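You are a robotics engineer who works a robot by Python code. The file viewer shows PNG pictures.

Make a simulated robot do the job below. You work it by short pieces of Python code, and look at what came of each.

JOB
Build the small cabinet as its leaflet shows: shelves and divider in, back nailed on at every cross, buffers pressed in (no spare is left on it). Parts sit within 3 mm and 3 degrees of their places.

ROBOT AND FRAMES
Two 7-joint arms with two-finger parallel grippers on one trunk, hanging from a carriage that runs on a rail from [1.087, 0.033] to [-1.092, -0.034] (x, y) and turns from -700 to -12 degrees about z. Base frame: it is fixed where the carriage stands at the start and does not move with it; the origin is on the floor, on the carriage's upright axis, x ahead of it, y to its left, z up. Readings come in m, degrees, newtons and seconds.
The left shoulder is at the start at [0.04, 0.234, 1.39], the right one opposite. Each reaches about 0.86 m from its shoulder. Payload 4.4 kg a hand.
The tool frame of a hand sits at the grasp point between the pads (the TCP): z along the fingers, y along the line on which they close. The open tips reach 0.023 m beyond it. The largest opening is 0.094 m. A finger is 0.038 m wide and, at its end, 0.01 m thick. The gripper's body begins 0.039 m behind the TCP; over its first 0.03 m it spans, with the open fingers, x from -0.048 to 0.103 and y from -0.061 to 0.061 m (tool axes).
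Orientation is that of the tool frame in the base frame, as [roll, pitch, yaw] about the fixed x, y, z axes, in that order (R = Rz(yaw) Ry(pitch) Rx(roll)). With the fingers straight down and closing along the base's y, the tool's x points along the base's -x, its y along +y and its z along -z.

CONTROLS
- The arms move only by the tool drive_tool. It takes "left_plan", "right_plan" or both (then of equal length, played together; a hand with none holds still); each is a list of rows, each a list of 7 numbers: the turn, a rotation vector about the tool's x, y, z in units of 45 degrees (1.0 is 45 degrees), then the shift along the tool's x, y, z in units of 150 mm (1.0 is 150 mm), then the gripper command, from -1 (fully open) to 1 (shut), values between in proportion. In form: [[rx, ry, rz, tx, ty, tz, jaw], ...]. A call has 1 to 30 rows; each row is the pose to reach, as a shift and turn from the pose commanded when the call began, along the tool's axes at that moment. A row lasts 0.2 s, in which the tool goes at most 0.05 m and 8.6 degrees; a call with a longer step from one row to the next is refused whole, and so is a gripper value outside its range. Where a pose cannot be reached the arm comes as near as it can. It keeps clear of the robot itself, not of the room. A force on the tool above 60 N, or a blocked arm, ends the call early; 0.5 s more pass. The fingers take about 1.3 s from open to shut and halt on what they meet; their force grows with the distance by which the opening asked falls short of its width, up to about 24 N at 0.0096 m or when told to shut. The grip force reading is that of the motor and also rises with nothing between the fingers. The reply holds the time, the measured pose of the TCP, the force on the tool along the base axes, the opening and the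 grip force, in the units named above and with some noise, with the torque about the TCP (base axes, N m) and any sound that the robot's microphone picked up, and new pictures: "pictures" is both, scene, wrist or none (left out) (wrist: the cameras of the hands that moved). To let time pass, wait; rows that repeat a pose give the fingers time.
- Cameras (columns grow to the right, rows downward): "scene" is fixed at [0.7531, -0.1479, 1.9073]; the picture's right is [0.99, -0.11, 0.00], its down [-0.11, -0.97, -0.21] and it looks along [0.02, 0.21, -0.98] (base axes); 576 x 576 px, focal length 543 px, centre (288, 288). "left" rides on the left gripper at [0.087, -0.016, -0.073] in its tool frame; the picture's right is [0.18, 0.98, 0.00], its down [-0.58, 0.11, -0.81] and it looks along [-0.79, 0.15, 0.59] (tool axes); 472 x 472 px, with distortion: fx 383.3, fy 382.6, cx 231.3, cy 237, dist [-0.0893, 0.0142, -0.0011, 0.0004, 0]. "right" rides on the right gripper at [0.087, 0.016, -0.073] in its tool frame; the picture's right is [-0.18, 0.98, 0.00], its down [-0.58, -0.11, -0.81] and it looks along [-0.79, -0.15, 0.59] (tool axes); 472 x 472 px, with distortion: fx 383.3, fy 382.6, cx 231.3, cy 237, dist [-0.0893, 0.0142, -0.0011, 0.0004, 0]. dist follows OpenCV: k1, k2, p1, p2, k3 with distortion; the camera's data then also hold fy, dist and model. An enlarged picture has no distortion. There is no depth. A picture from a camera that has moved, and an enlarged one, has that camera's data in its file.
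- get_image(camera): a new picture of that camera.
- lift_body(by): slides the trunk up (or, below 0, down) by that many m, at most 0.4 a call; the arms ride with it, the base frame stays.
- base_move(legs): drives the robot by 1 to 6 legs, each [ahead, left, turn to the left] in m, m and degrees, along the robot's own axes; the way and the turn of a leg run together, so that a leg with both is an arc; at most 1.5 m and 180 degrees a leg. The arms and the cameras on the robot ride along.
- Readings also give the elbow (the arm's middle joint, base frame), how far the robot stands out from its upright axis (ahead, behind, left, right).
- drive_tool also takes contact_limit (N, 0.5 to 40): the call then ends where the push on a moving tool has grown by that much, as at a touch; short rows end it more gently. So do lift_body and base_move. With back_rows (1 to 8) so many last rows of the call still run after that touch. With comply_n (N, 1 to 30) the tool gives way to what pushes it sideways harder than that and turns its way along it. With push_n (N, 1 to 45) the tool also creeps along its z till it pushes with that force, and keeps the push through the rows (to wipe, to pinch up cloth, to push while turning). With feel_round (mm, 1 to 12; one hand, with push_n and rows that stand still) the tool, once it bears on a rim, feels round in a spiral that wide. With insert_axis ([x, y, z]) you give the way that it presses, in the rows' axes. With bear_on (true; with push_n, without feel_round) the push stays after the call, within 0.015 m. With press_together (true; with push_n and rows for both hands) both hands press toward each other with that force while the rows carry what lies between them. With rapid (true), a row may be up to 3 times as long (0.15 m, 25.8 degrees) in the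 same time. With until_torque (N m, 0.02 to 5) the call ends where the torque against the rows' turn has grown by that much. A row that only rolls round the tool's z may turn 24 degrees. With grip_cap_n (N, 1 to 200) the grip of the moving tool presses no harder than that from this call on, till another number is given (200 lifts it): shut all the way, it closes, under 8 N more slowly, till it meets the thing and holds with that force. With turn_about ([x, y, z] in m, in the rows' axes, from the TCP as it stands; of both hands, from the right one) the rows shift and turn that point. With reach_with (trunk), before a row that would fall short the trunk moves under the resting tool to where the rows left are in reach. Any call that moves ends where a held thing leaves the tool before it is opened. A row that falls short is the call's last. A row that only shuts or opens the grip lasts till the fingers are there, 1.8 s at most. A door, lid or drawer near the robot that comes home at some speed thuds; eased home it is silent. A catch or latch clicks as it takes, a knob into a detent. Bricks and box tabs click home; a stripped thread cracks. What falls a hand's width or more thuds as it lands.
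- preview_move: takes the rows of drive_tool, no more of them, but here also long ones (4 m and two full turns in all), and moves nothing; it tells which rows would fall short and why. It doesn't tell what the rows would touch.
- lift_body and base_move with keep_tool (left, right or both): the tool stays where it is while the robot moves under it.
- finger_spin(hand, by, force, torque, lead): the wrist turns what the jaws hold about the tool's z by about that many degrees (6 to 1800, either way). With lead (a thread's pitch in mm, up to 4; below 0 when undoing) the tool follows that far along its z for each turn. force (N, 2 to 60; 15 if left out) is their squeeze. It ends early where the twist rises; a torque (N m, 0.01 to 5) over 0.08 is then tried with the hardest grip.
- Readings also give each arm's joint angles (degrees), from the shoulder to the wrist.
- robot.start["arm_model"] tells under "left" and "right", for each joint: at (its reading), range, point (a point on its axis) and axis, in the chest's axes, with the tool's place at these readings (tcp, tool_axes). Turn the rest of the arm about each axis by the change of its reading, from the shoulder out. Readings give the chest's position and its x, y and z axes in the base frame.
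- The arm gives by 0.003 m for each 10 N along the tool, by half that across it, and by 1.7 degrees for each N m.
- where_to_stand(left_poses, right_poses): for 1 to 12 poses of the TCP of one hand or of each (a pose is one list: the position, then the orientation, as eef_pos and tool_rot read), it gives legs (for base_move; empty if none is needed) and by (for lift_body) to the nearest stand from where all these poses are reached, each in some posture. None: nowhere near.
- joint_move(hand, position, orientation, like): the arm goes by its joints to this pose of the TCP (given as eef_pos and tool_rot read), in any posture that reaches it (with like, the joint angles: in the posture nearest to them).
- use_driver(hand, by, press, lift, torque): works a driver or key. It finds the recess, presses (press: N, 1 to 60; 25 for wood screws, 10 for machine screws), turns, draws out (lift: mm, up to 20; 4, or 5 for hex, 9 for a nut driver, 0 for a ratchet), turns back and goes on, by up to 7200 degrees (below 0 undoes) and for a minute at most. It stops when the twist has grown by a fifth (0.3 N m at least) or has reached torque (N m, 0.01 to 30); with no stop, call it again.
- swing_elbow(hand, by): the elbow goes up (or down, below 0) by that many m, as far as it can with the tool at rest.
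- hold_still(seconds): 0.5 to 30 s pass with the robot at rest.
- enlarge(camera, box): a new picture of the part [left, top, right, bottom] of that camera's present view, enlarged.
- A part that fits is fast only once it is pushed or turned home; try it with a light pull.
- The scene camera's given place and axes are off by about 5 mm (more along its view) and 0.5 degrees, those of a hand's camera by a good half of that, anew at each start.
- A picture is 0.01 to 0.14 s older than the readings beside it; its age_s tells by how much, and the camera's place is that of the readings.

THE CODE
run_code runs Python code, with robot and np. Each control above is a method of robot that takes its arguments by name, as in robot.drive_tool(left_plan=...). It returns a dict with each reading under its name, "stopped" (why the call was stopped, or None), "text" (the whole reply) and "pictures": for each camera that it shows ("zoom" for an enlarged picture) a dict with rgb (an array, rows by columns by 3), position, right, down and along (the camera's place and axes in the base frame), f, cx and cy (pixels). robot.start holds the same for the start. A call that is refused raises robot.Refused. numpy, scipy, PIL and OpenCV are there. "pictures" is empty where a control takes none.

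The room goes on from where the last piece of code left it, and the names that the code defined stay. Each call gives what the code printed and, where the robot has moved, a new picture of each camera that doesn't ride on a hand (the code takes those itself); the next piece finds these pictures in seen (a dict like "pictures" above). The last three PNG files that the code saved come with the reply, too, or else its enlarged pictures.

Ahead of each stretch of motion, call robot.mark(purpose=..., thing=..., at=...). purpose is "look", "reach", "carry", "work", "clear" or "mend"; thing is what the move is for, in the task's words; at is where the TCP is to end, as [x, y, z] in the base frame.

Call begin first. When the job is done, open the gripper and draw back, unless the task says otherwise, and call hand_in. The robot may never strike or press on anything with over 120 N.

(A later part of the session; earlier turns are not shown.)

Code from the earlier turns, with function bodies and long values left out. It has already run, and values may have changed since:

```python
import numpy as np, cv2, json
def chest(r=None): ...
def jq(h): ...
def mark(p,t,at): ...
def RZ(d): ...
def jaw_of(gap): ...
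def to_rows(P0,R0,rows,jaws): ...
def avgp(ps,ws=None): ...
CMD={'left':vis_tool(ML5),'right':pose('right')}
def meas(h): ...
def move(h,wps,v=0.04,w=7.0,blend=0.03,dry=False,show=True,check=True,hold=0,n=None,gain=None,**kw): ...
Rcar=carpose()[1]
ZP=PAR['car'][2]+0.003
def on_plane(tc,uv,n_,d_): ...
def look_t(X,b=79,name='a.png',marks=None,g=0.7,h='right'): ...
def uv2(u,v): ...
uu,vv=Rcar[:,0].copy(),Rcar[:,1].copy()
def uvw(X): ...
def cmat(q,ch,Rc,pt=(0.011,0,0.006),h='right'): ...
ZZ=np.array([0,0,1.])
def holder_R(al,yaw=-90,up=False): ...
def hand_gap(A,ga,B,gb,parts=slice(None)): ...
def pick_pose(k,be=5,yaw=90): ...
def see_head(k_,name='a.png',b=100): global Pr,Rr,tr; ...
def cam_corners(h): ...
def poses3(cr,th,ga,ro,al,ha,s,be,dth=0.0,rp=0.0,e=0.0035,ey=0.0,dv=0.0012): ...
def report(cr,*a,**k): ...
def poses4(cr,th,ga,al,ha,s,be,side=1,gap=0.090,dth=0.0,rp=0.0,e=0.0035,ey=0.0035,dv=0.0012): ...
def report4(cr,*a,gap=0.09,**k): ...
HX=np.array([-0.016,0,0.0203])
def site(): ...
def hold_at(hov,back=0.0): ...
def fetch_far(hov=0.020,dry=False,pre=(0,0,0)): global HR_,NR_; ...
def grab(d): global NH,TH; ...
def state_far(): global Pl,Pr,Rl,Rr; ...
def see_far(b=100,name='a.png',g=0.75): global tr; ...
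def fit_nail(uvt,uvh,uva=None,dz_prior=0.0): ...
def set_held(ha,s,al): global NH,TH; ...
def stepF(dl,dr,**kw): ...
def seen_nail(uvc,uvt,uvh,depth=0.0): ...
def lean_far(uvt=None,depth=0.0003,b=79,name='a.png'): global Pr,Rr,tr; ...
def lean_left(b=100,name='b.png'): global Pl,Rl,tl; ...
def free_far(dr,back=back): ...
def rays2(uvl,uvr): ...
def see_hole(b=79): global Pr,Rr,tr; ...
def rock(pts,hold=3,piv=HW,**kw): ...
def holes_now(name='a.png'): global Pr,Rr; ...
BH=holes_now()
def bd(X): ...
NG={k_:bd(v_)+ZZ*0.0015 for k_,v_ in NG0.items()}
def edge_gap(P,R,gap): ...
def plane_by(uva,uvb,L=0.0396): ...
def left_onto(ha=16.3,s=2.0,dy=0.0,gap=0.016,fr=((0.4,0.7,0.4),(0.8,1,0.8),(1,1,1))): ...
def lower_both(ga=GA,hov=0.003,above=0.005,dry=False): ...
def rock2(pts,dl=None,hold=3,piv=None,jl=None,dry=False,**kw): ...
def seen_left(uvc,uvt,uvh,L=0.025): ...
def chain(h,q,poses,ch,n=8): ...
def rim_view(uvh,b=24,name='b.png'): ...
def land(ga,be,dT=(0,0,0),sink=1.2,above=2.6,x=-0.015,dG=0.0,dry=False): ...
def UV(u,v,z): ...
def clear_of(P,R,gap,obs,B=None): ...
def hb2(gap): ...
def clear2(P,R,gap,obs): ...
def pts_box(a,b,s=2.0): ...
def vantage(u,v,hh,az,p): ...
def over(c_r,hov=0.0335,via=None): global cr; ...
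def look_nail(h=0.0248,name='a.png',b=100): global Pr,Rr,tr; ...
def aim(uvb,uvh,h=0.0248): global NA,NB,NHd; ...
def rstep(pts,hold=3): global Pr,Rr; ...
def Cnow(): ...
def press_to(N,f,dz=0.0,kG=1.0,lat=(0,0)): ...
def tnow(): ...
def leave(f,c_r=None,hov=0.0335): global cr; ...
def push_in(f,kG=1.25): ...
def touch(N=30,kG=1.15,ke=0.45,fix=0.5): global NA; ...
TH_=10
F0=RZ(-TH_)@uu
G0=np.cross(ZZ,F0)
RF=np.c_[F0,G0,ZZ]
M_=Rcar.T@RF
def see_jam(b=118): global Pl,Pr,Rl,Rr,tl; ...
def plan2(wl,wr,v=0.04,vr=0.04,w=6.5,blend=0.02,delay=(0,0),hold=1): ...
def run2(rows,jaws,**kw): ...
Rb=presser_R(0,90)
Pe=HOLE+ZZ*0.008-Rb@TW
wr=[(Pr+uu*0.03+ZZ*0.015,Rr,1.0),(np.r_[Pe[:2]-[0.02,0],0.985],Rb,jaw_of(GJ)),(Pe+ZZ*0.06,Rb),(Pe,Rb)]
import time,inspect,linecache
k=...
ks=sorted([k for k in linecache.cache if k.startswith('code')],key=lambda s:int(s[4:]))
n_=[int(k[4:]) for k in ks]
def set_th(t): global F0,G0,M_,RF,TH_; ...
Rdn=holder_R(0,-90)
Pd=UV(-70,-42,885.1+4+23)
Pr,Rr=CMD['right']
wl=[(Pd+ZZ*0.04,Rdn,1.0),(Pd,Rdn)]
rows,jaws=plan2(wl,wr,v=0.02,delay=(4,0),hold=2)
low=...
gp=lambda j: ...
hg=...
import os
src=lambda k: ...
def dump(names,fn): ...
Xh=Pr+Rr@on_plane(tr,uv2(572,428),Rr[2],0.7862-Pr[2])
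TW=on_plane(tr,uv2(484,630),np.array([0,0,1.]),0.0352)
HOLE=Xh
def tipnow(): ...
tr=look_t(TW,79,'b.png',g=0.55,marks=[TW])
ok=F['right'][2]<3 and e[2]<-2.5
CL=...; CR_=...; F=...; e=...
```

View /workdir/runs/start0/help1.txt

```text
     1	def pick_pose(k,be=5,yaw=90):
     2	    R=presser_R(be,yaw); return NG[k]-R@HX,R
     3	
     4	def see_head(k_,name='a.png',b=100):
     5	    global Pr,Rr,tr
     6	    Pr,Rr=avgp(list(meas('right'))); Xt=Rr.T@(NG[k_]-Pr); tr=tzoom('right',Xt+Rr.T@[0,0,-0.004],b); dist=(Xt-tr['position'])@tr['along']
     7	    hb_=head_blob(tr,proj(tr,Xt)[0],0.00185*tr['f']/dist); X=on_plane(tr,hb_[0],Rr[2],NG[k_][2]-Pr[2]) if hb_ else Xt
     8	    print('head in tool',(X*1000).round(1),'expected',(Xt*1000).round(1),'dia',hb_ and round(hb_[1]*dist/tr['f']*1000,2),'err',(err()*1000).round(1))
     9	    tr['rgb']=np.clip((tr['rgb']/255.)**0.6*255,0,255).astype(np.uint8); show_t(tr,[X,X+Rr.T@[0,0,-0.0152]],name); return X
    10	
    11	def head_hole(uvh,uvo,k_):
    12	    Xh=on_plane(tr,uv2(*uvh),Rr[2],NG[k_][2]-Pr[2]); Xo=on_plane(tr,uv2(*uvo),Rr[2],NG[k_][2]-0.0167-Pr[2]); off=Rr@(Xh-Xo); off[2]=0
    13	    print('head',(Xh*1000).round(1),'hole',(Xo*1000).round(1),'head off the hole',(off*1000).round(1)); return Xh,Xo,off
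    14	
    15	def shut(dx=0.0,dy=0.0,dz=0.0):
    16	    P,R=CMD['right']; d=np.array([dx,dy,dz])*0.001
    17	    rows=([[0,0,0,*(d/0.15),JAW['right']]] if np.linalg.norm(d)>0.0007 else [])+[[0,0,0,*(d/0.15),1]]*2
    18	    r=robot.drive_tool(right_plan=rows,grip_cap_n=200,pictures='none'); upd(r,False); CMD['right']=(P+R@d,R); JAW['right']=1.0
    19	    print('shut',r['right_finger_gap'],r['right_grasp_force'],r['right_contact_force']); return r
    20	
    21	def fetch_far(hov=0.020,dry=False,pre=(0,0,0)):
    22	    global HR_,NR_
    23	    P,R=CMD['right']; pre=np.array(pre,float); HR_=np.array([Xh[0]-pre[0]*0.001,0,Xh[2]-pre[2]*0.001]); NR_=R.T@(-ZZ); T_=HR_+NR_*0.0262
    24	    Pe=site()+ZZ*hov-Rfetch@T_
    25	    if not dry:
    26	        r=shut(*pre)
    27	        if r['right_finger_gap']<0.0015: return
    28	        P,R=CMD['right']
    29	    o=-R[:,0]*(off@R[:,0]); o[2]=0
    30	    P2=np.r_[P[:2]+o[:2]+[-0.003,0.003],0.96]; P3=Pe+F0*0.02+ZZ*0.025
    31	    rows=make_path(P+o+ZZ*0.02,R,[(P2,R),(np.r_[P2[:2]*0.75+P3[:2]*0.25,0.985],slerp(R,Rfetch,0.3)),(P3,Rfetch),(Pe+F0*0.005+ZZ*0.005,Rfetch),(Pe,Rfetch)],0.04,7,0.016)
    32	    rows=[(P+o*0.8+ZZ*0.002,R,0),(P+o+ZZ*0.008,R,0),(P+o+ZZ*0.02,R,0)]+rows+[rows[-1]]
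    33	    tips=np.array([x[0]+x[1]@T_ for x in rows]); print('lowest tip over the right column',tips[(tips[:,0]<1.04)&(tips[:,0]>0.97),2].min().round(4),'gap to left',round(min(hand_gap(CMD['left'],0.016,x[:2],0.003) for x in rows[-6:]),4))
    34	    sim('right',jq('right'),rows,*chest(),label='sim')
    35	    if dry: return
    36	    mark('carry','nail',Pe); r=robot.drive_tool(right_plan=to_rows(P,R,rows,[1.0]*len(rows)),pictures='none'); upd(r,False); CMD['right']=rows[-1][:2]
    37	    print(len(rows),r['stopped'],r['right_finger_gap'],r['right_contact_force'],'err',(err()*1000).round(1)); see_brought()
    38	
    39	def see_brought(b=100):
    40	    global Pl,Rl,Pr,Rr,tl,tip_r,n_r
    41	    Pl,Rl=avgp(list(meas('left'))); Pr,Rr=avgp(list(meas('right'))); c=cross_xyz(*cr); tip_r=HR_+NR_*0.0262; n_r=NR_
    42	    T=Pr+Rr@tip_r; Tl=Rl.T@(T-Pl); nl=Rl.T@Rr@NR_; a=np.array([-0.019,0,0.023])-Tl
    43	    print('tip-cross',(Rcar.T@(T-c)*1000).round(1),'tip in left',(Tl*1000).round(1),'ha',round(-a@nl*1000,1),'s',round(a@np.array([-nl[2],0,nl[0]])*1000,1),'al',np.degrees(np.arctan2(nl[0],nl[2])).round(1),'err l',(err('left')*1000).round(1))
    44	    mk=[Rl.T@(c-Pl),Tl,Tl-nl*0.0262]; tl=look_t(Tl-nl*0.012,b,'a.png',g=0.6,marks=mk,h='left'); print('marks',(proj(tl,mk)*2+.5).round(0).tolist())
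    45	
    46	def rim_view(uvh,b=24,name='b.png'):
    47	    o,d=ray(tl,*uv2(*uvh)); d=d/np.linalg.norm(d); nl=Rl.T@Rr@n_r; Hm=Rl.T@(Pr+Rr@HR_-Pl); X=o+d*((Hm-o)@d)
    48	    print('model: view above the head plane',np.degrees(np.arcsin(d@nl)).round(1),'head seen - model',((X-Hm)*1000).round(1),'dist',round((Hm-o)@d*1000,1))
    49	    t2=look_t(X,b,name,g=0.55,marks=[X],h='left'); print('px per mm',round(t2['f']*2/((Hm-o)@d*1000),1))
    50	
    51	def see_far(b=100,name='a.png',g=0.75):
    52	    global tr
    53	    c,T,Hd=state_far(); mk=[Rr.T@(x-Pr) for x in (cross_xyz(*cr),T,Hd)]; tr=look_t((mk[0]+mk[2])/2,b,name,g=g,marks=mk,h='right'); print('marks',(proj(tr,mk)*2+.5).round(0).tolist())
    54	
    55	def state_far():
    56	    global Pl,Rl,Pr,Rr
    57	    Pl,Rl=avgp(list(meas('left'))); Pr,Rr=avgp(list(meas('right'))); c=site(); T=Pl+Rl@TH; Hd=T-Rl@NH*0.0262
    58	    print('FGZ: tip',(RF.T@(T-c)*1000).round(1),'head',(RF.T@(Hd-c)*1000).round(1),'finger',(RF.T@(Pr+Rr@PP-c)*1000).round(1),'head in right',(Rr.T@(Hd-Pr)*1000).round(1)); return c,T,Hd
    59	
    60	def look_t(X,b=79,name='a.png',marks=None,g=0.7,h='right'):
    61	    tc=tzoom(h,np.array(X),b); tc['rgb0']=tc['rgb']; tc['rgb']=np.clip((tc['rgb']/255.)**g*255,0,255).astype(np.uint8); show_t(tc,marks if marks is not None else [X],name); return tc
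    62	
    63	def tzoom(h,Xt,b=79):
    64	    """enlargement around a point given in the tool frame, with its camera in tool coordinates"""
    65	    u,v=proj(toolcam(h,f=383.,cx=231.3,cy=237.),Xt)[0]; p=hz(h,u,v,b); tc=toolcam(h,f=p['f'],cx=p['cx'],cy=p['cy']); tc['rgb']=p['rgb']; tc['raw']=p; return tc
    66	
    67	def on_plane(tc,uv,n_,d_):
    68	    o,d=ray(tc,*uv); return o+d*(d_-o@n_)/(d@n_)
    69	
    70	def uv2(u,v): return (u/2-.25,v/2-.25)
    71	
    72	def ray(p,u,v):
    73	    if 'dist' in p and p['dist'] is not None and np.any(p['dist']):
    74	        K=np.array([[p['f'],0,p['cx']],[0,p.get('fy',p['f']),p['cy']],[0,0,1.]])
    75	        x,y=cv2.undistortPoints(np.array([[[u,v]]],float),K,np.array(p['dist'],float))[0,0]
    76	    else:
    77	        x=(u-p['cx'])/p['f']; y=(v-p['cy'])/p.get('fy',p['f'])
    78	    d=camR(p)@np.array([x,y,1.]); return np.array(p['position'],float),d/np.linalg.norm(d)
    79	
    80	def proj(p,X):
    81	    X=np.atleast_2d(X); c=(X-np.array(p['position']))@camR(p)
    82	    x=c[:,0]/c[:,2]; y=c[:,1]/c[:,2]
    83	    if 'dist' in p and p['dist'] is not None and np.any(p['dist']):
    84	        k1,k2,p1,p2,k3=p['dist']; r2=x*x+y*y; s=1+k1*r2+k2*r2**2+k3*r2**3
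    85	        x,y=x*s+2*p1*x*y+p2*(r2+2*x*x), y*s+p1*(r2+2*y*y)+2*p2*x*y
    86	    return np.stack([p['f']*x+p['cx'],p.get('fy',p['f'])*y+p['cy']],1)
    87	
    88	def show_t(tc,X,name,s=2):
    89	    im=cv2.resize(tc['rgb'],None,fx=s,fy=s,interpolation=cv2.INTER_CUBIC)
    90	    for u,v in proj(tc,X): cv2.drawMarker(im,(int((u+.5)*s),int((v+.5)*s)),(255,0,0),cv2.MARKER_CROSS,9,1)
    91	    if name: Image.fromarray(im).save(name)
    92	    return im
    93	
    94	def tri(o1,d1,o2,d2):
    95	    A=np.zeros((3,3));b=np.zeros(3)
    96	    for o,d in((o1,d1),(o2,d2)): d=d/np.linalg.norm(d); M=np.eye(3)-np.outer(d,d); A+=M; b+=M@o
    97	    return np.linalg.solve(A,b)
    98	
    99	def make_path(P0,R0,wps,v=0.04,w=7.0,blend=0.03,acc=2.5,n=None):
   100	    """wps: list of (P,R[,jaw]); returns rows of (P,R,s) with rounded corners and eased ends"""
   101	    Ps=[np.array(P0,float)]+[np.array(x[0],float) for x in wps]; Rs=[R0]+[x[1] for x in wps]
   102	    L=[max(np.linalg.norm(Ps[i+1]-Ps[i]),np.degrees(np.linalg.norm(rv(Rs[i+1]@Rs[i].T)))*v/w,1e-6) for i in range(len(wps))]
   103	    S=np.r_[0,np.cumsum(L)]; sl=Slerp(S,Rot.from_matrix(np.array(Rs))); Ps=np.array(Ps)
   104	    def at(s):
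   105	        b=min(blend,s,S[-1]-s); ss=np.clip(s+b*np.linspace(-1,1,11),0,S[-1])
   106	        return np.stack([np.interp(ss,S,Ps[:,j]) for j in range(3)],1).mean(0), sl(ss).mean().as_matrix()
   107	    N=n or max(2,int(np.ceil(S[-1]/v+min(acc,max(1,S[-1]/v)))))
   108	    a=min(acc,N/2); tt=np.arange(N)+.5; vel=np.minimum(1,np.minimum(tt,N-tt)/a); s=np.cumsum(vel)/vel.sum()*S[-1]
   109	    return [at(min(x,S[-1]))+(float(np.interp(x,S,np.arange(len(S)))),) for x in s]
   110	
   111	def jaw_list(h,wps,rows):
   112	    js=[JAW[h]]
   113	    for x in wps: js.append(x[2] if len(x)>2 and x[2] is not None else js[-1])
   114	    return [float(np.interp(r_[2],np.arange(len(js)),js)) for r_ in rows]
   115	
   116	def to_rows(P0,R0,rows,jaws):
   117	    return [[float(x) for x in np.r_[np.degrees(rv(R0.T@R))/45,R0.T@(P-P0)/0.15,j]] for (P,R,*_),j in zip(rows,jaws)]
   118	
   119	def sim(hand,q,rows,ch,Rc,show=True,label=''):
   120	    o=track(hand,q,[(x[0],x[1]) for x in rows],[ch]*len(rows),[Rc]*len(rows)); best={}
   121	    for (qq,pts,e,ea),x in zip(o,rows):
   122	        X,r,nm=arm_spheres(pts,x[0],x[1],hand)
   123	        for kx,b in OBS.items():
   124	            d=dbox(b,X)-r; i=d.argmin()
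   125	            if kx not in best or d[i]<best[kx][0]: best[kx]=(round(float(d[i]),3),nm[i])
   126	    lo,hi=np.array(AM[hand]['range']).T; Q=np.array([x[0] for x in o]); mg=np.minimum(Q-lo,hi-Q).min(0)
   127	    if show: print(label,len(rows),'rows q',o[-1][0].round(0),'elb',o[-1][1][3].round(3),'err',round(max(x[2] for x in o),4),round(max(x[3] for x in o),1),'margin',mg.min().round(0),'j',mg.argmin()+1,{k_:v for k_,v in best.items() if v[0]<0.05})
   128	    return o[-1][0]
   129	
   130	def track(hand,q,targets,chs,Rcs,its=3):
   131	    q=np.array(q,float); out=[]; lo,hi=LIM[hand]; I6=1e-5*np.eye(6)
   132	    for (P,R),c_,Rc_ in zip(targets,chs,Rcs):
   133	        for it in range(its+1):
   134	            p,Rq,pts,axs=fk(hand,q,c_,Rc_,True); e=np.r_[P-p,rv(R@Rq.T)]
   135	            if it==its: break
   136	            d=p-pts; J=np.vstack([(axs[:,[1,2,0]]*d[:,[2,0,1]]-axs[:,[2,0,1]]*d[:,[1,2,0]]).T,axs.T]); Wi=np.ones(7)
   137	            for _ in range(3):
   138	                dq=np.degrees((Wi[:,None]*J.T)@np.linalg.solve((J*Wi)@J.T+I6,e)); dq*=min(1,25/max(1e-9,np.abs(dq).max()))
   139	                bad=((q+dq<lo)|(q+dq>hi))&(Wi>0)
   140	                if not bad.any(): break
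   141	                Wi=Wi*(~bad)
   142	            q=np.clip(q+dq,lo,hi)
   143	        out.append((q.copy(),pts,np.linalg.norm(e[:3]),np.degrees(np.linalg.norm(e[3:]))))
   144	    return out
   145	
   146	def ik(hand,P,R,chest,Rc,q0,elb=None,w=0.02):
   147	    lo,hi=np.array(AM[hand]['range']).T
   148	    def f(q):
   149	        p,Rq,pts,_=fk(hand,q,chest,Rc,True)
   150	        e=[(p-P)*10,Rot.from_matrix(Rq@R.T).as_rotvec(),(q-q0)*1e-5]
   151	        if elb is not None: e.append((pts[3]-elb)*w)
   152	        return np.concatenate(e)
   153	    s=least_squares(f,np.clip(q0,lo+1e-3,hi-1e-3),bounds=(lo,hi),x_scale=57.)
   154	    p,Rq,pts,_=fk(hand,s.x,chest,Rc,True)
   155	    return s.x,np.linalg.norm(p-P),np.degrees(np.linalg.norm(Rot.from_matrix(Rq@R.T).as_rotvec())),pts
   156	
   157	def fk(hand,q,chest=None,Rc=None,full=False):
   158	    A,Pt,Ks,K2,at,tcp,ta=_K[hand]; an=np.radians(np.asarray(q)-at)
   159	    Rs=I3+np.sin(an)[:,None,None]*Ks+(1-np.cos(an))[:,None,None]*K2
   160	    R=I3 if Rc is None else Rc; t_=np.zeros(3) if chest is None else chest; pts=np.empty((7,3)); axs=np.empty((7,3))
   161	    for i in range(7):
   162	        pts[i]=R@Pt[i]+t_; axs[i]=R@A[i]; R=R@Rs[i]; t_=pts[i]-R@Pt[i]
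   163	    P=R@tcp+t_; R=R@ta
   164	    return (P,R,pts,axs) if full else (P,R)
   165	
   166	def cmat(q,ch,Rc,pt=(0.011,0,0.006),h='right'):
   167	    p,Rq,pts,axs=fk(h,q,ch,Rc,True); X=p+Rq@np.array(pt); Jv=np.cross(axs,X-pts).T; e=np.exp(XC)
   168	    C=Jv@np.diag([e[0],e[0],e[1],e[1],e[2],e[2],e[2]])@Jv.T+e[3]*np.eye(3)
   169	    def sk(v): return np.array([[0,-v[2],v[1]],[v[2],0,-v[0]],[-v[1],v[0],0]])
   170	    a=sk(X-p); C+=e[4]*a@a.T; b=sk(X-np.array([ch[0],ch[1],2.1])); C+=e[5]*b@b.T
   171	    return C*1000
   172	
   173	def chest(r=None):
   174	    r=r or ST['last']; return np.array(r['chest position'],float),np.array(r['chest axes'],float).T
   175	
   176	def chest_at(x,hd,z):
   177	    B=np.array([x,b0[1]+(x-b0[0])*0.0307,0]); o=RZ(hd-b0[2])@(c_-[b0[0],b0[1],0]); o[2]=z
   178	    return B+o,RZ(hd-b0[2])@Rc_
   179	
   180	def lift(by,keep=None):
   181	    r=upd(robot.lift_body(by=by,**({'keep_tool':keep} if keep else {})),False); rep(r)
   182	    for h in CMD:
   183	        if keep not in (h,'both'): CMD[h]=(CMD[h][0]+[0,0,by],CMD[h][1])
   184	        NK[h]=1; fuse(h)
   185	    return r
   186	
   187	def base(legs,keep=None):
   188	    b0=ST['last']['robot x, y, heading']; T0=(np.array([b0[0],b0[1],0]),RZ(b0[2]))
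   189	    r=upd(robot.base_move(legs=legs,**({'keep_tool':keep} if keep else {})),False); rep(r)
   190	    b1=r['robot x, y, heading']; T1=(np.array([b1[0],b1[1],0]),RZ(b1[2]))
   191	    for h in CMD:
   192	        if keep not in (h,'both'): CMD[h]=comp(T1,rel(T0,CMD[h]))
   193	        NK[h]=1 if keep not in (h,'both') else 0; fuse(h)
   194	    return r
   195	
   196	def mark(p,t,at): robot.mark(purpose=p,thing=t,at=[round(float(x),4) for x in at])
   197	
   198	def meas(h):
   199	    p=robot.get_image(camera=h)['pictures'][h]; p['cam']=h; p['given']=(p['position'],camR(p))
   200	    return pose(h),given_tool(p),fk(h,jq(h),*chest())
   201	
   202	def avgp(ps,ws=None):
   203	    ws=np.ones(len(ps)) if ws is None else np.array(ws,float)
   204	    return np.average([p[0] for p in ps],0,ws),Rot.from_matrix(np.array([p[1] for p in ps])).mean(ws).as_matrix()
   205	
   206	def jaw_of(gap): return float(np.clip(1-2*gap/0.094,-1,1))
   207	
   208	def rep(r,hands=('left','right')):
   209	    s=f"t={r.get('time_s')} stopped={r.get('stopped')} base={r.get('robot x, y, heading')} chest_z={r.get('chest position',[0,0,0])[2]}"
   210	    for h in hands:
   211	        s+=f"\n {h}: p={r[h+'_eef_pos']} rot={r[h+'_tool_rot']} F={r[h+'_contact_force']} T={r[h+'_wrist_torque']} gap={r[h+'_finger_gap']} grip={r[h+'_grasp_force']} q={r[h+'_joint angles']} elb={r[h+'_elbow']}"
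   212	    known=set(robot.start.keys())
   213	    ex={k_:v for k_,v in r.items() if k_ not in known}
   214	    if ex: s+='\n extra: '+str(ex)
   215	    print(s)
   216	
   217	def fuse(h,gain=None,show=True):
   218	    a,b,c=meas(h); m=avgp([a,b]); LOG.append((h,CMD[h],a,b,c))
   219	    if show: print('  vs cmd: tcp',*dpose(a,CMD[h]),'cam',*dpose(b,CMD[h]),'fk',*dpose(c,CMD[h]))
   220	    NK[h]=min(NK[h]+1,5); g=1/NK[h] if gain is None else gain
   221	    if g>0: CMD[h]=avgp([CMD[h],m],[1-g+1e-9,g])
   222	
   223	def hand_gap(A,ga,B,gb,parts=slice(None)):
   224	    d=9
   225	    for (P1,R1),g1,(P2,R2),g2 in ((A,ga,B,gb),(B,gb,A,ga)):
   226	        X=(P1+box_pts(hand_boxes(g1)[parts])@R1.T-P2)@R2
   227	        for a,b in hand_boxes(g2)[parts]:
   228	            e=np.maximum(a-X,X-b); d=min(d,float(np.where((e>0).any(1),np.linalg.norm(np.maximum(e,0),axis=1),e.max(1)).min()))
   229	    return d
   230	
   231	def cam_corners(h):
   232	    s_=-1 if h=='left' else 1; pos=np.array([0.087,0.016*s_,-0.073]); rt=np.array([-0.18*s_,0.98,0]); dn=np.array([-0.58,-0.11*s_,-0.81]); al=np.array([-0.79,-0.15*s_,0.59])
   233	    return np.array([pos+rt*a+dn*b+al*c for a in (-0.022,0.022) for b in (-0.022,0.022) for c in (0.001,-0.025)])
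   234	
   235	def arm_spheres(pts,P,R,hand):
   236	    sh,el,wr=pts[1],pts[3],pts[5]; X=[];r=[];nm=[]
   237	    for t_ in np.linspace(0,1,6): X.append(sh+(el-sh)*t_); r.append(0.07); nm.append('upper')
   238	    X.append(el); r.append(0.085); nm.append('elbow')
   239	    for t_ in np.linspace(0,1,12): X.append(el+(wr-el)*t_); r.append(0.06-0.02*t_); nm.append('fore')
   240	    X.append(wr); r.append(0.058); nm.append('wrist')
   241	    for x in (-.03,.03):
   242	        for y in (-.05,0,.05):
   243	            for z in (-.039,-.07,-.1): X.append(P+R@[x,y,z]); r.append(0.); nm.append('body')
   244	    X.append(P+R@[0.092,-0.016 if hand=='left' else 0.016,-0.078]); r.append(0.025); nm.append('cam')
   245	    X.append(P+R@[-0.04,0,-0.07]); r.append(0.018); nm.append('box')
   246	    return np.array(X),np.array(r),nm
   247	
   248	OBS: {'wall': (array([0.469 , 1.0149, 1.2   ]), array([[ 0.9995, -0.0307,  0.    ],
   249	       [ 0.0307,  0.9995,  0.    ],
   250	       [ 0.    ,  0.    ,  1.    ]]), array([3. , 0.5, 1.5])), 'brick': (array([1.8841, 0.0579, 1.2   ]), array([[ 0.9995, -0.0307,  0.    ],
   251	       [ 0.0307,  0.9995,  0.    ],
   252	       [ 0.    ,  0.    ,  1.    ]]), array([0.5, 3. , 1.5])), 'bench': (array([0.8388, 0.2159, 0.386 ]), array([[ 0.9995, -0.0307,  0.    ],
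   253	       [ 0.0307,  0.9995,  0.    ],
   254	       [ 0.    ,  0.    ,  1.    ]]), array([0.52 , 0.3  , 0.386])), 'leaflet': (array([0.8413, 0.3613, 0.9295]), array([[ 0.9997, -0.0121,  0.021 ],
   255	       [ 0.0243,  0.4999, -0.8658],
   256	       [ 0.    ,  0.866 ,  0.5   ]]), array([0.212 , 0.1523, 0.004 ])), 'carcass': (array([0.8484, 0.0996, 0.8301]), array([[ 0.9997, -0.0236,  0.    ],
   257	       [ 0.0236,  0.9997,  0.    ],
   258	       [ 0.    ,  0.    ,  1.    ]]), array([0.181 , 0.131 , 0.0565])), 'nails': (array([0.8485, 0.0996, 0.88  ]), array([[ 0.9997, -0.0247,  0.    ],
   259	       [ 0.0247,  0.9997,  0.    ],
   260	       [ 0.    ,  0.    ,  1.    ]]), array([0.175, 0.125, 0.032]))}
   261	
```

View /workdir/runs/start0/help2.txt

```text
     1	def Ruse(psi): return rotv([0,0,1],psi-180)@rotv(vv,90)@Rpk
     2	
     3	def vantage(u,v,hh,az,p):
     4	    R=holder_R(p,-90+az); cam=UV(u,v,885+hh); return cam-R@np.array([0.087,-0.016,-0.073]),R
     5	
     6	def cross_centre(tc,uv0,h='right'):
     7	    g_=tc['rgb'].astype(np.float32); r_=g_[...,0]
     8	    yy,xx=np.mgrid[:r_.shape[0],:r_.shape[1]]; near=np.hypot(xx-uv0[0],yy-uv0[1])<110
     9	    im=tc['rgb'].astype(int); wood=near&(im[...,0]>im[...,2]+25); bg=np.median(r_[wood])
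    10	    m=((r_<bg*0.5)&(im[...,2]<=im[...,0]+6)).astype(np.uint8); m=cv2.morphologyEx(m,cv2.MORPH_OPEN,np.ones((5,5)))
    11	    R=CMD[h][1]; X0=on_plane(tc,uv0,R[2],ZP-CMD[h][0][2])
    12	    ax=[R.T@PANT[1][:,0],R.T@PANT[1][:,1]]; T=np.zeros((181,181),np.float32); c0=proj(tc,X0)[0]
    13	    for a_,b_ in ((ax[0],ax[1]),(ax[1],ax[0])):
    14	        q=proj(tc,[X0+a_*s1*0.0045+b_*s2*0.0006 for s1,s2 in((1,1),(1,-1),(-1,-1),(-1,1))])-c0+90
    15	        cv2.fillConvexPoly(T,np.round(q*16).astype(np.int32),1.0,cv2.LINE_8,4)
    16	    T=T-cv2.GaussianBlur(T,(0,0),6)
    17	    cc=cv2.filter2D(m.astype(np.float32),-1,T,borderType=cv2.BORDER_CONSTANT); cc[~near]=-1e9
    18	    v,u=np.unravel_index(cc.argmax(),cc.shape); return np.array([u,v],float),cc.max()/np.maximum(T,0).sum()
    19	
    20	def cross_xyz(a,b): return PANT[0]+PANT[1]@[a,b,0.0015]
    21	
    22	def UV(u,v,z): return np.r_[(C0+Rcar@np.array([u,v,0])*0.001)[:2],z*0.001]
    23	
    24	def look_nail(h=0.0248,name='a.png',b=100):
    25	    global Pr,Rr,tr
    26	    Pr,Rr=avgp(list(meas('right'))); c=cross_xyz(*cr); mk=[Rr.T@(x-Pr) for x in (c,c+ZZ*h)]; tr=look_t(Rr.T@(c+ZZ*0.014-Pr),b,name,g=0.75,marks=mk); print('marks',(proj(tr,mk)*2+.5).round(0).tolist(),'head in tool',(mk[1]*1000).round(1))
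    27	
    28	def aim(uvb,uvh,h=0.0248):
    29	    global NB,NHd,NA
    30	    NB=Pr+Rr@on_plane(tr,uv2(*uvb),Rr[2],ZP-Pr[2]); NHd=Pr+Rr@on_plane(tr,uv2(*uvh),Rr[2],ZP+h-Pr[2]); NA=(NHd-NB)/np.linalg.norm(NHd-NB); e=RF.T@NA
    31	    print('head in tool',(Rr.T@(NHd-Pr)*1000).round(1),'lean F,G',np.degrees(np.arctan2(e[:2],e[2])).round(1),'base - cross model',(RF.T@(NB-cross_xyz(*cr))*1000).round(1))
    32	
    33	def touch(N=30,kG=1.15,ke=0.45,fix=0.5):
    34	    global NA
    35	    e=RF.T@(Pr+Rr@PX-NHd)*1000; E=RF.T@CMD['right'][1]@err()*1000; d=np.array([-e[0]+ke*E[0],-e[1]+ke*E[1],1.5-e[2]+0.5*E[2]]); mark('work','nail',CMD['right'][0]-ZZ*0.02)
    36	    f,e=rstep([d*[0.8,0.8,0.4],d*[1,1,0.85],d],hold=2)
    37	    if abs(e[1])>1.3: f,e=rstep([(0,-e[1]*0.6,0)],hold=2)
    38	    C=Cnow(); a=RF.T@NA; s=-a*[1,1,0]*24.8*fix; a=a*[1-fix,1-fix,1]; NA=RF@a; l=np.array([0,-e[1]*0.4,0]); d=-C@(a*N); d[1]-=(kG-1)*C[1,2]*N; z0=np.array([0,0,-e[2]])
    39	    return rstep([l+z0]+[l+z0+d*t+s*w for t,w in zip((0.22,0.48,0.76,1),(0.3,1,1,1))],hold=2)
    40	
    41	def push_in(f,kG=1.25):
    42	    if abs(f[0])>3 or abs(f[1])>3 or f[2]<20: print('check'); return f,None
    43	    f,e=press_to(46,f,0.7,kG)
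    44	    for i in range(3):
    45	        if e[2]<-9.0 or abs(f[0])>4.5 or abs(f[1])>4.5 or f[2]<30: break
    46	        f,e=press_to(54,f,0.0 if e[2]>-4 else 1.0,kG)
    47	    return f,e
    48	
    49	def leave(f,c_r=None,hov=0.0335):
    50	    """take the load off without dragging the head, then lift and flow on to the next nail"""
    51	    global cr
    52	    C=Cnow(); d=C@(f-np.array([0,0,10.])); mark('clear','nail',CMD['right'][0]+ZZ*0.04)
    53	    f,e=rstep([d*0.3,d*0.65,d*0.92,d],hold=1); d=C@f; P0,R0=CMD['right']
    54	    rows=[(P0+RF@x*0.001,R0,0) for x in (d*0.6,d+[0,0,1.0],d+[0,0,6])]; P1=rows[-1][0]; zc=ZP+0.023+0.040
    55	    if c_r is not None:
    56	        cr=c_r; P2=cross_xyz(*cr)+ZZ*hov-Rfl@PX; dd=P2-P1
    57	        rows+=make_path(P1,R0,[(np.r_[P1[:2]+dd[:2]*0.15,zc],R0),(np.r_[P1[:2]+dd[:2]*0.8,zc],Rfl),(P2,Rfl)],0.03,6,0.012); rows+=[rows[-1]]; mark('reach','nail',P2)
    58	    else: rows+=[(np.r_[P1[:2],zc],R0,0)]
    59	    t0=ST['last']['time_s']; r=robot.drive_tool(right_plan=to_rows(P0,R0,rows,[1.0]*len(rows)),pictures='none'); upd(r,False); CMD['right']=rows[-1][:2]
    60	    st=[round(float(np.linalg.norm(a[0]-b[0]))*1000,1) for a,b in zip(rows[-5:],rows[-4:])]
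    61	    print(len(rows),'rows, last steps',st,'extra time',round(r['time_s']-t0-0.2*len(rows),2),'left at the reply',((np.array(r['right_eef_pos'])-CMD['right'][0])*1000).round(1),'later',(CMD['right'][1]@err()*1000).round(1),r['stopped'] or '')
    62	    if c_r is not None: look_nail()
    63	
    64	EYE: array([1.2584, 0.2747, 0.7993])
    65	Ppk: array([1.2569, 0.1996, 0.8087])
    66	Rpk: array([[ 0.0247, -0.9394,  0.3419],
    67	       [-0.9997, -0.0232,  0.0084],
    68	       [-0.    , -0.342 , -0.9397]])
    69	FC: array([-0.075 , -0.0526,  0.0292])
    70	FD: array([-0.    , -0.9397,  0.342 ])
    71	def bd(X): X=np.array(X,float); return C00+Dbd+Rbd@(X-C00)
    72	
    73	NG: {(0, 0): array([1.0959, 0.0695, 0.8027]), (0, 1): array([1.1238, 0.0702, 0.8027]), (0, 2): array([1.1518, 0.0708, 0.8027]), (0, 3): array([1.1798, 0.0715, 0.8027]), (1, 0): array([1.0965, 0.0415, 0.8027]), (1, 1): array([1.1245, 0.0422, 0.8024]), (1, 2): array([1.1525, 0.0429, 0.8027]), (1, 3): array([1.1805, 0.0435, 0.8028]), (2, 0): array([1.0972, 0.0135, 0.8027]), (2, 1): array([1.1252, 0.0142, 0.8027]), (2, 2): array([1.1532, 0.0149, 0.8027]), (2, 3): array([1.1812, 0.0156, 0.8027]), (3, 0): array([ 1.0979, -0.0145,  0.8027]), (3, 1): array([ 1.1259, -0.0138,  0.8027]), (3, 2): array([ 1.1539, -0.0131,  0.8027]), (3, 3): array([ 1.1819, -0.0124,  0.8027])}
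    74	Rd: array([[ 0.0318, -0.9995, -0.    ],
    75	       [-0.9995, -0.0318, -0.    ],
    76	       [ 0.    ,  0.    , -1.    ]])
    77	Rcar: array([[ 0.9995, -0.0318,  0.    ],
    78	       [ 0.0318,  0.9995,  0.    ],
    79	       [ 0.    ,  0.    ,  1.    ]])
    80	C0: array([0.8485, 0.0996, 0.    ])
    81	PX: array([0.012, 0.   , 0.023])
    82	NR_: array([0.2368, 0.    , 0.9715])
    83	tip_r: array([-0.0076,  0.    ,  0.0454])
    84	n_r: array([0.2368, 0.    , 0.9715])
    85	GA: 31
    86	AL: 42
    87	HA: 0.0163
    88	S_: 0.002
    89	BP: 21.5
    90	DV: 0.0008
    91	CR: array([[ 0.732 ,  0.0068, -0.2174],
    92	       [ 0.0068,  0.8087,  0.0639],
    93	       [-0.2174,  0.0639,  0.4868]])
    94	STARTED: [(0.1725, 0.1225), (0.1725, 0.042), (0.1725, -0.042), (0.1725, -0.1225), (0.09, -0.1225), (0.0, -0.1225), (-0.09, -0.1225), (-0.1725, -0.1225), (-0.1725, -0.042), (-0.1725, 0.1225), (-0.1725, 0.042), (0.09, 0.1225), (0.0, 0.1225), (-0.09, 0.1225)]
    95	
```

View /workdir/runs/start0/hammer.txt

```text
     1	#### 260
     2	EYE=np.array([1.2464,0.2888,0.7993]); uu,vv=Rcar[:,0].copy(),Rcar[:,1].copy()
     3	def rotv(ax,a): return Rot.from_rotvec(np.array(ax)*np.radians(a)).as_matrix()
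     4	PHI=20; GL=0.075; GZ=0.010
     5	Rpk=rotv(vv,-PHI)@Rd; Ppk=EYE-vv*GL-Rpk@[0,0,GZ]
     6	FC=Rpk.T@(EYE+uu*0.056-Ppk); FD=Rpk.T@uu; print(Ppk,FC,FD)
     7	def Ruse(psi): return rotv([0,0,1],psi-180)@rotv(vv,90)@Rpk
     8	c_,Rc0=chest(); q0=jq('right')
     9	P,R=CMD['right']
    10	for dz in (0,-0.05,-0.1):
    11	    c=c_+[0,0,dz]
    12	    rows=make_path(P,R,[(np.r_[P[:2],0.96],R),(Ppk-Rpk[:,2]*0.12,Rpk),(Ppk,Rpk)])
    13	    q1=sim('right',q0,rows,c,Rc0,label=f'pick dz {dz}')
    14	    for psi in (180,160,135):
    15	        cr_=(0.1725,-0.042); Ru=Ruse(psi); Pu=cross_xyz(*cr_)+[0,0,0.1]-Ru@FC
    16	        rows=make_path(Ppk,Rpk,[(Ppk+[-0.01,0,0.1],Rpk),(Pu,Ru),(Pu-[0,0,0.1],Ru)])
    17	        q2=sim('right',q1,rows,c,Rc0,label=f'   use {psi}')
    18	
    19	#### 632
    20	
    21	for f in [move, look_t, tzoom, lzoom, lcal, cross_xyz, uvw, arm_spheres, sim, track, err, fuse, mark, lift, base, Rhand, rotv, Ruse]:
    22	    try: print(inspect.getsource(f))
    23	    except Exception as e: print(f, e)
    24	p=robot.get_image(camera='scene')['pictures']['scene']; Image.fromarray(p['rgb']).resize((1152,1152),Image.BICUBIC).save('a.png')
    25	p=robot.get_image(camera='right')['pictures']['right']; Image.fromarray(gam(p['rgb'])).resize((944,944),Image.BICUBIC).save('b.png')
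    26	p=robot.get_image(camera='left')['pictures']['left']; Image.fromarray(gam(p['rgb'])).resize((944,944),Image.BICUBIC).save('c.png')
    27	
    28	#### 790
    29	Rbd=RZ(-0.41); Dbd=Rcar@np.array([0.0104,-0.0115,0])
    30	def bd(X): X=np.array(X,float); return C00+Dbd+Rbd@(X-C00)
    31	C0=bd(C00); PANT=(bd(PANT0[0])+vv*0.00035,RZ(-0.3)@Rbd@PANT0[1]); DV=0.0008
    32	NG0={k_:v_.copy() for k_,v_ in NG.items()}; NG={k_:bd(v_)+ZZ*0.0015 for k_,v_ in NG0.items()}
    33	LH0,LT0,EYE0,Ppk0,LP0,LN0=[np.array(x).copy() for x in (LH,LT,EYE,Ppk,LP,LN)]; Rpk0=Rpk.copy()
    34	LH,LT,EYE,Ppk,LP=[bd(x) for x in (LH0,LT0,EYE0,Ppk0,LP0)]; LN=Rbd@LN0; Rpk=Rbd@Rpk0
    35	for k_ in ('carcass','nails','leaflet'): OBS[k_]=(bd(OBSA[k_][0]),Rbd@OBSA[k_][1],OBSA[k_][2])
    36	print((Rcar.T@(W1-cross_xyz(0,0.1225))*1000).round(1),(Rcar.T@(W2-cross_xyz(0.09,0.1225))*1000).round(1),(Rcar.T@(BH-NG[(1,1)])*1000).round(1),'leaf now',np.round(leaf_gap(*CMD['left']),4))
    37	def edge_gap(P,R,gap):
    38	    X=P+np.array([[x,y,0.023] for x in np.linspace(-0.019,0.019,39) for y in np.r_[np.linspace(gap/2,gap/2+0.01,5),-np.linspace(gap/2,gap/2+0.01,5)]])@R.T
    39	    q=(X-cross_xyz(0,0))@PANT[1]; return np.where(q[:,1]>0.130,np.hypot(q[:,1]-0.130,np.maximum(q[:,2],0)),q[:,2]).min()
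    40	for th,ga,ha,s in ((47,31,16.3,1.8),(48,32,16.5,1.8),(49,32,16.3,1.8),(50,33,16.3,1.8),(50,31,15.3,1.2)):
    41	    for lam in (11,6):
    42	        print(th,ga,ha,s,'lean',lam,[ (be,{k_:float(v_) for k_,v_ in report(cr,th,ga,0,ga+lam,ha*0.001,s*0.001,be,e=0.004,dv=DV).items() if k_ in ('edge','leaf','fing','body')}) for be in (52-ga,)])
    43	#### 875
    44	F=unload({h:M_@F[h] for h in F},14); STARTED.append(cr); lean_left(100)
    45	idx=[k_ for k_ in ks if re.search(r'Ruse|Rpk|EYE',''.join(linecache.cache['code%d'%k_][2]))]; print(idx)
    46	for k_ in idx[:-1]: print('#',k_); print(''.join(linecache.cache['code%d'%k_][2])[:2600])
    47	#### 877
    48	SH=[(0.1725,0.1225),(0.1725,0.042),(0.1725,-0.042),(0.09,-0.1225),(0.0,-0.1225),(-0.09,-0.1225),(-0.1725,-0.042)]
    49	Rfl=presser_R(0,90-TH_); PX=np.array([0.012,0,0.023])
    50	for h in CMD: CMD[h]=avgp(list(meas(h)))
    51	q=jq('right'); P0,R0=CMD['right']; ch=chest()
    52	for c_r in SH:
    53	    P1=cross_xyz(*c_r)+ZZ*0.034-Rfl@PX; rows=[(P0+(P1-P0)*t,slerp(R0,Rfl,t)) for t in np.linspace(0,1,9)[1:]]
    54	    q=sim('right',q,rows,*ch,label=str(c_r)); print('    C z-col',(RF.T@cmat(q,*ch,pt=PX)@RF).round(2)[:,2],np.diag(RF.T@cmat(q,*ch,pt=PX)@RF).round(2)); P0,R0=P1,Rfl
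    55	def vantage(u,v,hh,az,p):
    56	    R=holder_R(p,-90+az); cam=UV(u,v,885+hh); return cam-R@np.array([0.087,-0.016,-0.073]),R
    57	for a in ((-430,0,140,0,39),(-420,100,140,-15,39),(-400,-100,140,15,39),(-400,170,120,-25,42)):
    58	    Pv,Rv=vantage(*a); print(a,uvw(Pv)); chain('left',jq('left'),[CMD['left'],(Pv,Rv)],ch)
```

```python
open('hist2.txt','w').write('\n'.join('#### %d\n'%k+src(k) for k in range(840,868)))
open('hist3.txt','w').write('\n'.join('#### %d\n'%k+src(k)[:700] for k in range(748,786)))
print('HX',HX)
mark('mend','nail',CMD['right'][0]-uu*0.02)
F=stepF(CL@np.array([0,0,-18.])+[0,0,-1],[-5,0,-0.5],fr=(0.3,0.6,0.85,1),hold=2); print(tipnow().round(1))
F=stepF(CL@(F['left']-[0,0,38]),CR_@(F['right']-[9,0,5]),fr=(0.3,0.6,0.85,1),hold=2); e=tipnow(); print(e.round(1))
peak=0; freed=False; L0=avgp(list(meas('left')))[0]
for i in range(14):
    f=F['right']; peak=max(peak,f[0]); freed=peak>10 and f[0]<3
    if f[0]>42 or abs(F['left'][0])>14 or F['left'][2]<22 or freed or e[0]<-24 or e[2]>-5.5: break
    fz=3 if e[2]>-9 else 1
    d=CR_@(f-[f[0]+(6 if f[0]<20 else 4),0,fz]); F=stepF(None,d,fr=(0.35,0.7,1),hold=2); e=tipnow(); print('   ',e.round(1),(RF.T@(avgp(list(meas('left')))[0]-L0)*1000).round(1))
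see_hole(158)
if freed:
    set_th(10); NG[k]=np.r_[HOLE[:2],0.8027]; Pk,Rk=pick_pose(k,12,90-TH_); P,R=CMD['right']=avgp(list(meas('right'))); Ph=Pk+ZZ*0.016
    mark('reach','nail',Ph); move('right',[(np.r_[P[:2],Ph[2]+0.012],R),(Ph+ZZ*0.006,Rk,jaw_of(0.02)),(Ph,Rk)],v=0.025,blend=0.01,hold=2,gain=0,show=False,pictures='none')
    Xh=see_head(k,'b.png')
```

```text
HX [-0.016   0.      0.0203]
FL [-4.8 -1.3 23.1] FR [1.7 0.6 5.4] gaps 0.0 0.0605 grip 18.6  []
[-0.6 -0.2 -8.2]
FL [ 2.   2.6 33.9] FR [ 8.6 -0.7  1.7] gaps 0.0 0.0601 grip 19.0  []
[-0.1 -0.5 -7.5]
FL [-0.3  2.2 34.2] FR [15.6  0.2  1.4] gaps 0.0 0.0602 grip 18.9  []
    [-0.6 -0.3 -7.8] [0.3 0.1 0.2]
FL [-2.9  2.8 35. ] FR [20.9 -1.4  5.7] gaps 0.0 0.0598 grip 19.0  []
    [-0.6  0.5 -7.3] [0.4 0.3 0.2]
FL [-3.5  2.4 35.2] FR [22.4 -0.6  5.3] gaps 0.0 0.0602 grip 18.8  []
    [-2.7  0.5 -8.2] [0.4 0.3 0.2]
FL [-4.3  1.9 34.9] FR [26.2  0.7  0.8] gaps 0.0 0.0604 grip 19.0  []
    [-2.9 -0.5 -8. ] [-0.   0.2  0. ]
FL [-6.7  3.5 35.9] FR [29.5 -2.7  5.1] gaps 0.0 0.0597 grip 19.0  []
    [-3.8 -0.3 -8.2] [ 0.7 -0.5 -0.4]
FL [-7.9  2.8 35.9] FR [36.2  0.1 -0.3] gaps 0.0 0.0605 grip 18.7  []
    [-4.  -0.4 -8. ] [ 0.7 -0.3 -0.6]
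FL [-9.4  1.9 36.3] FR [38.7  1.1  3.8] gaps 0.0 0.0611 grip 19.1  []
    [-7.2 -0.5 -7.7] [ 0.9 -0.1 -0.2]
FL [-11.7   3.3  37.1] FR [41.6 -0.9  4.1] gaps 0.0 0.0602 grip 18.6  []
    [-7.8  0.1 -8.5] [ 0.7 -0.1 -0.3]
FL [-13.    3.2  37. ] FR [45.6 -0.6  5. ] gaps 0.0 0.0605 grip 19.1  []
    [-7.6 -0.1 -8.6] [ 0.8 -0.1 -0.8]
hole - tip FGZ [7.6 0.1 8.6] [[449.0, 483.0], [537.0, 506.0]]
at 1430 s; pictures: scene, a.png
```

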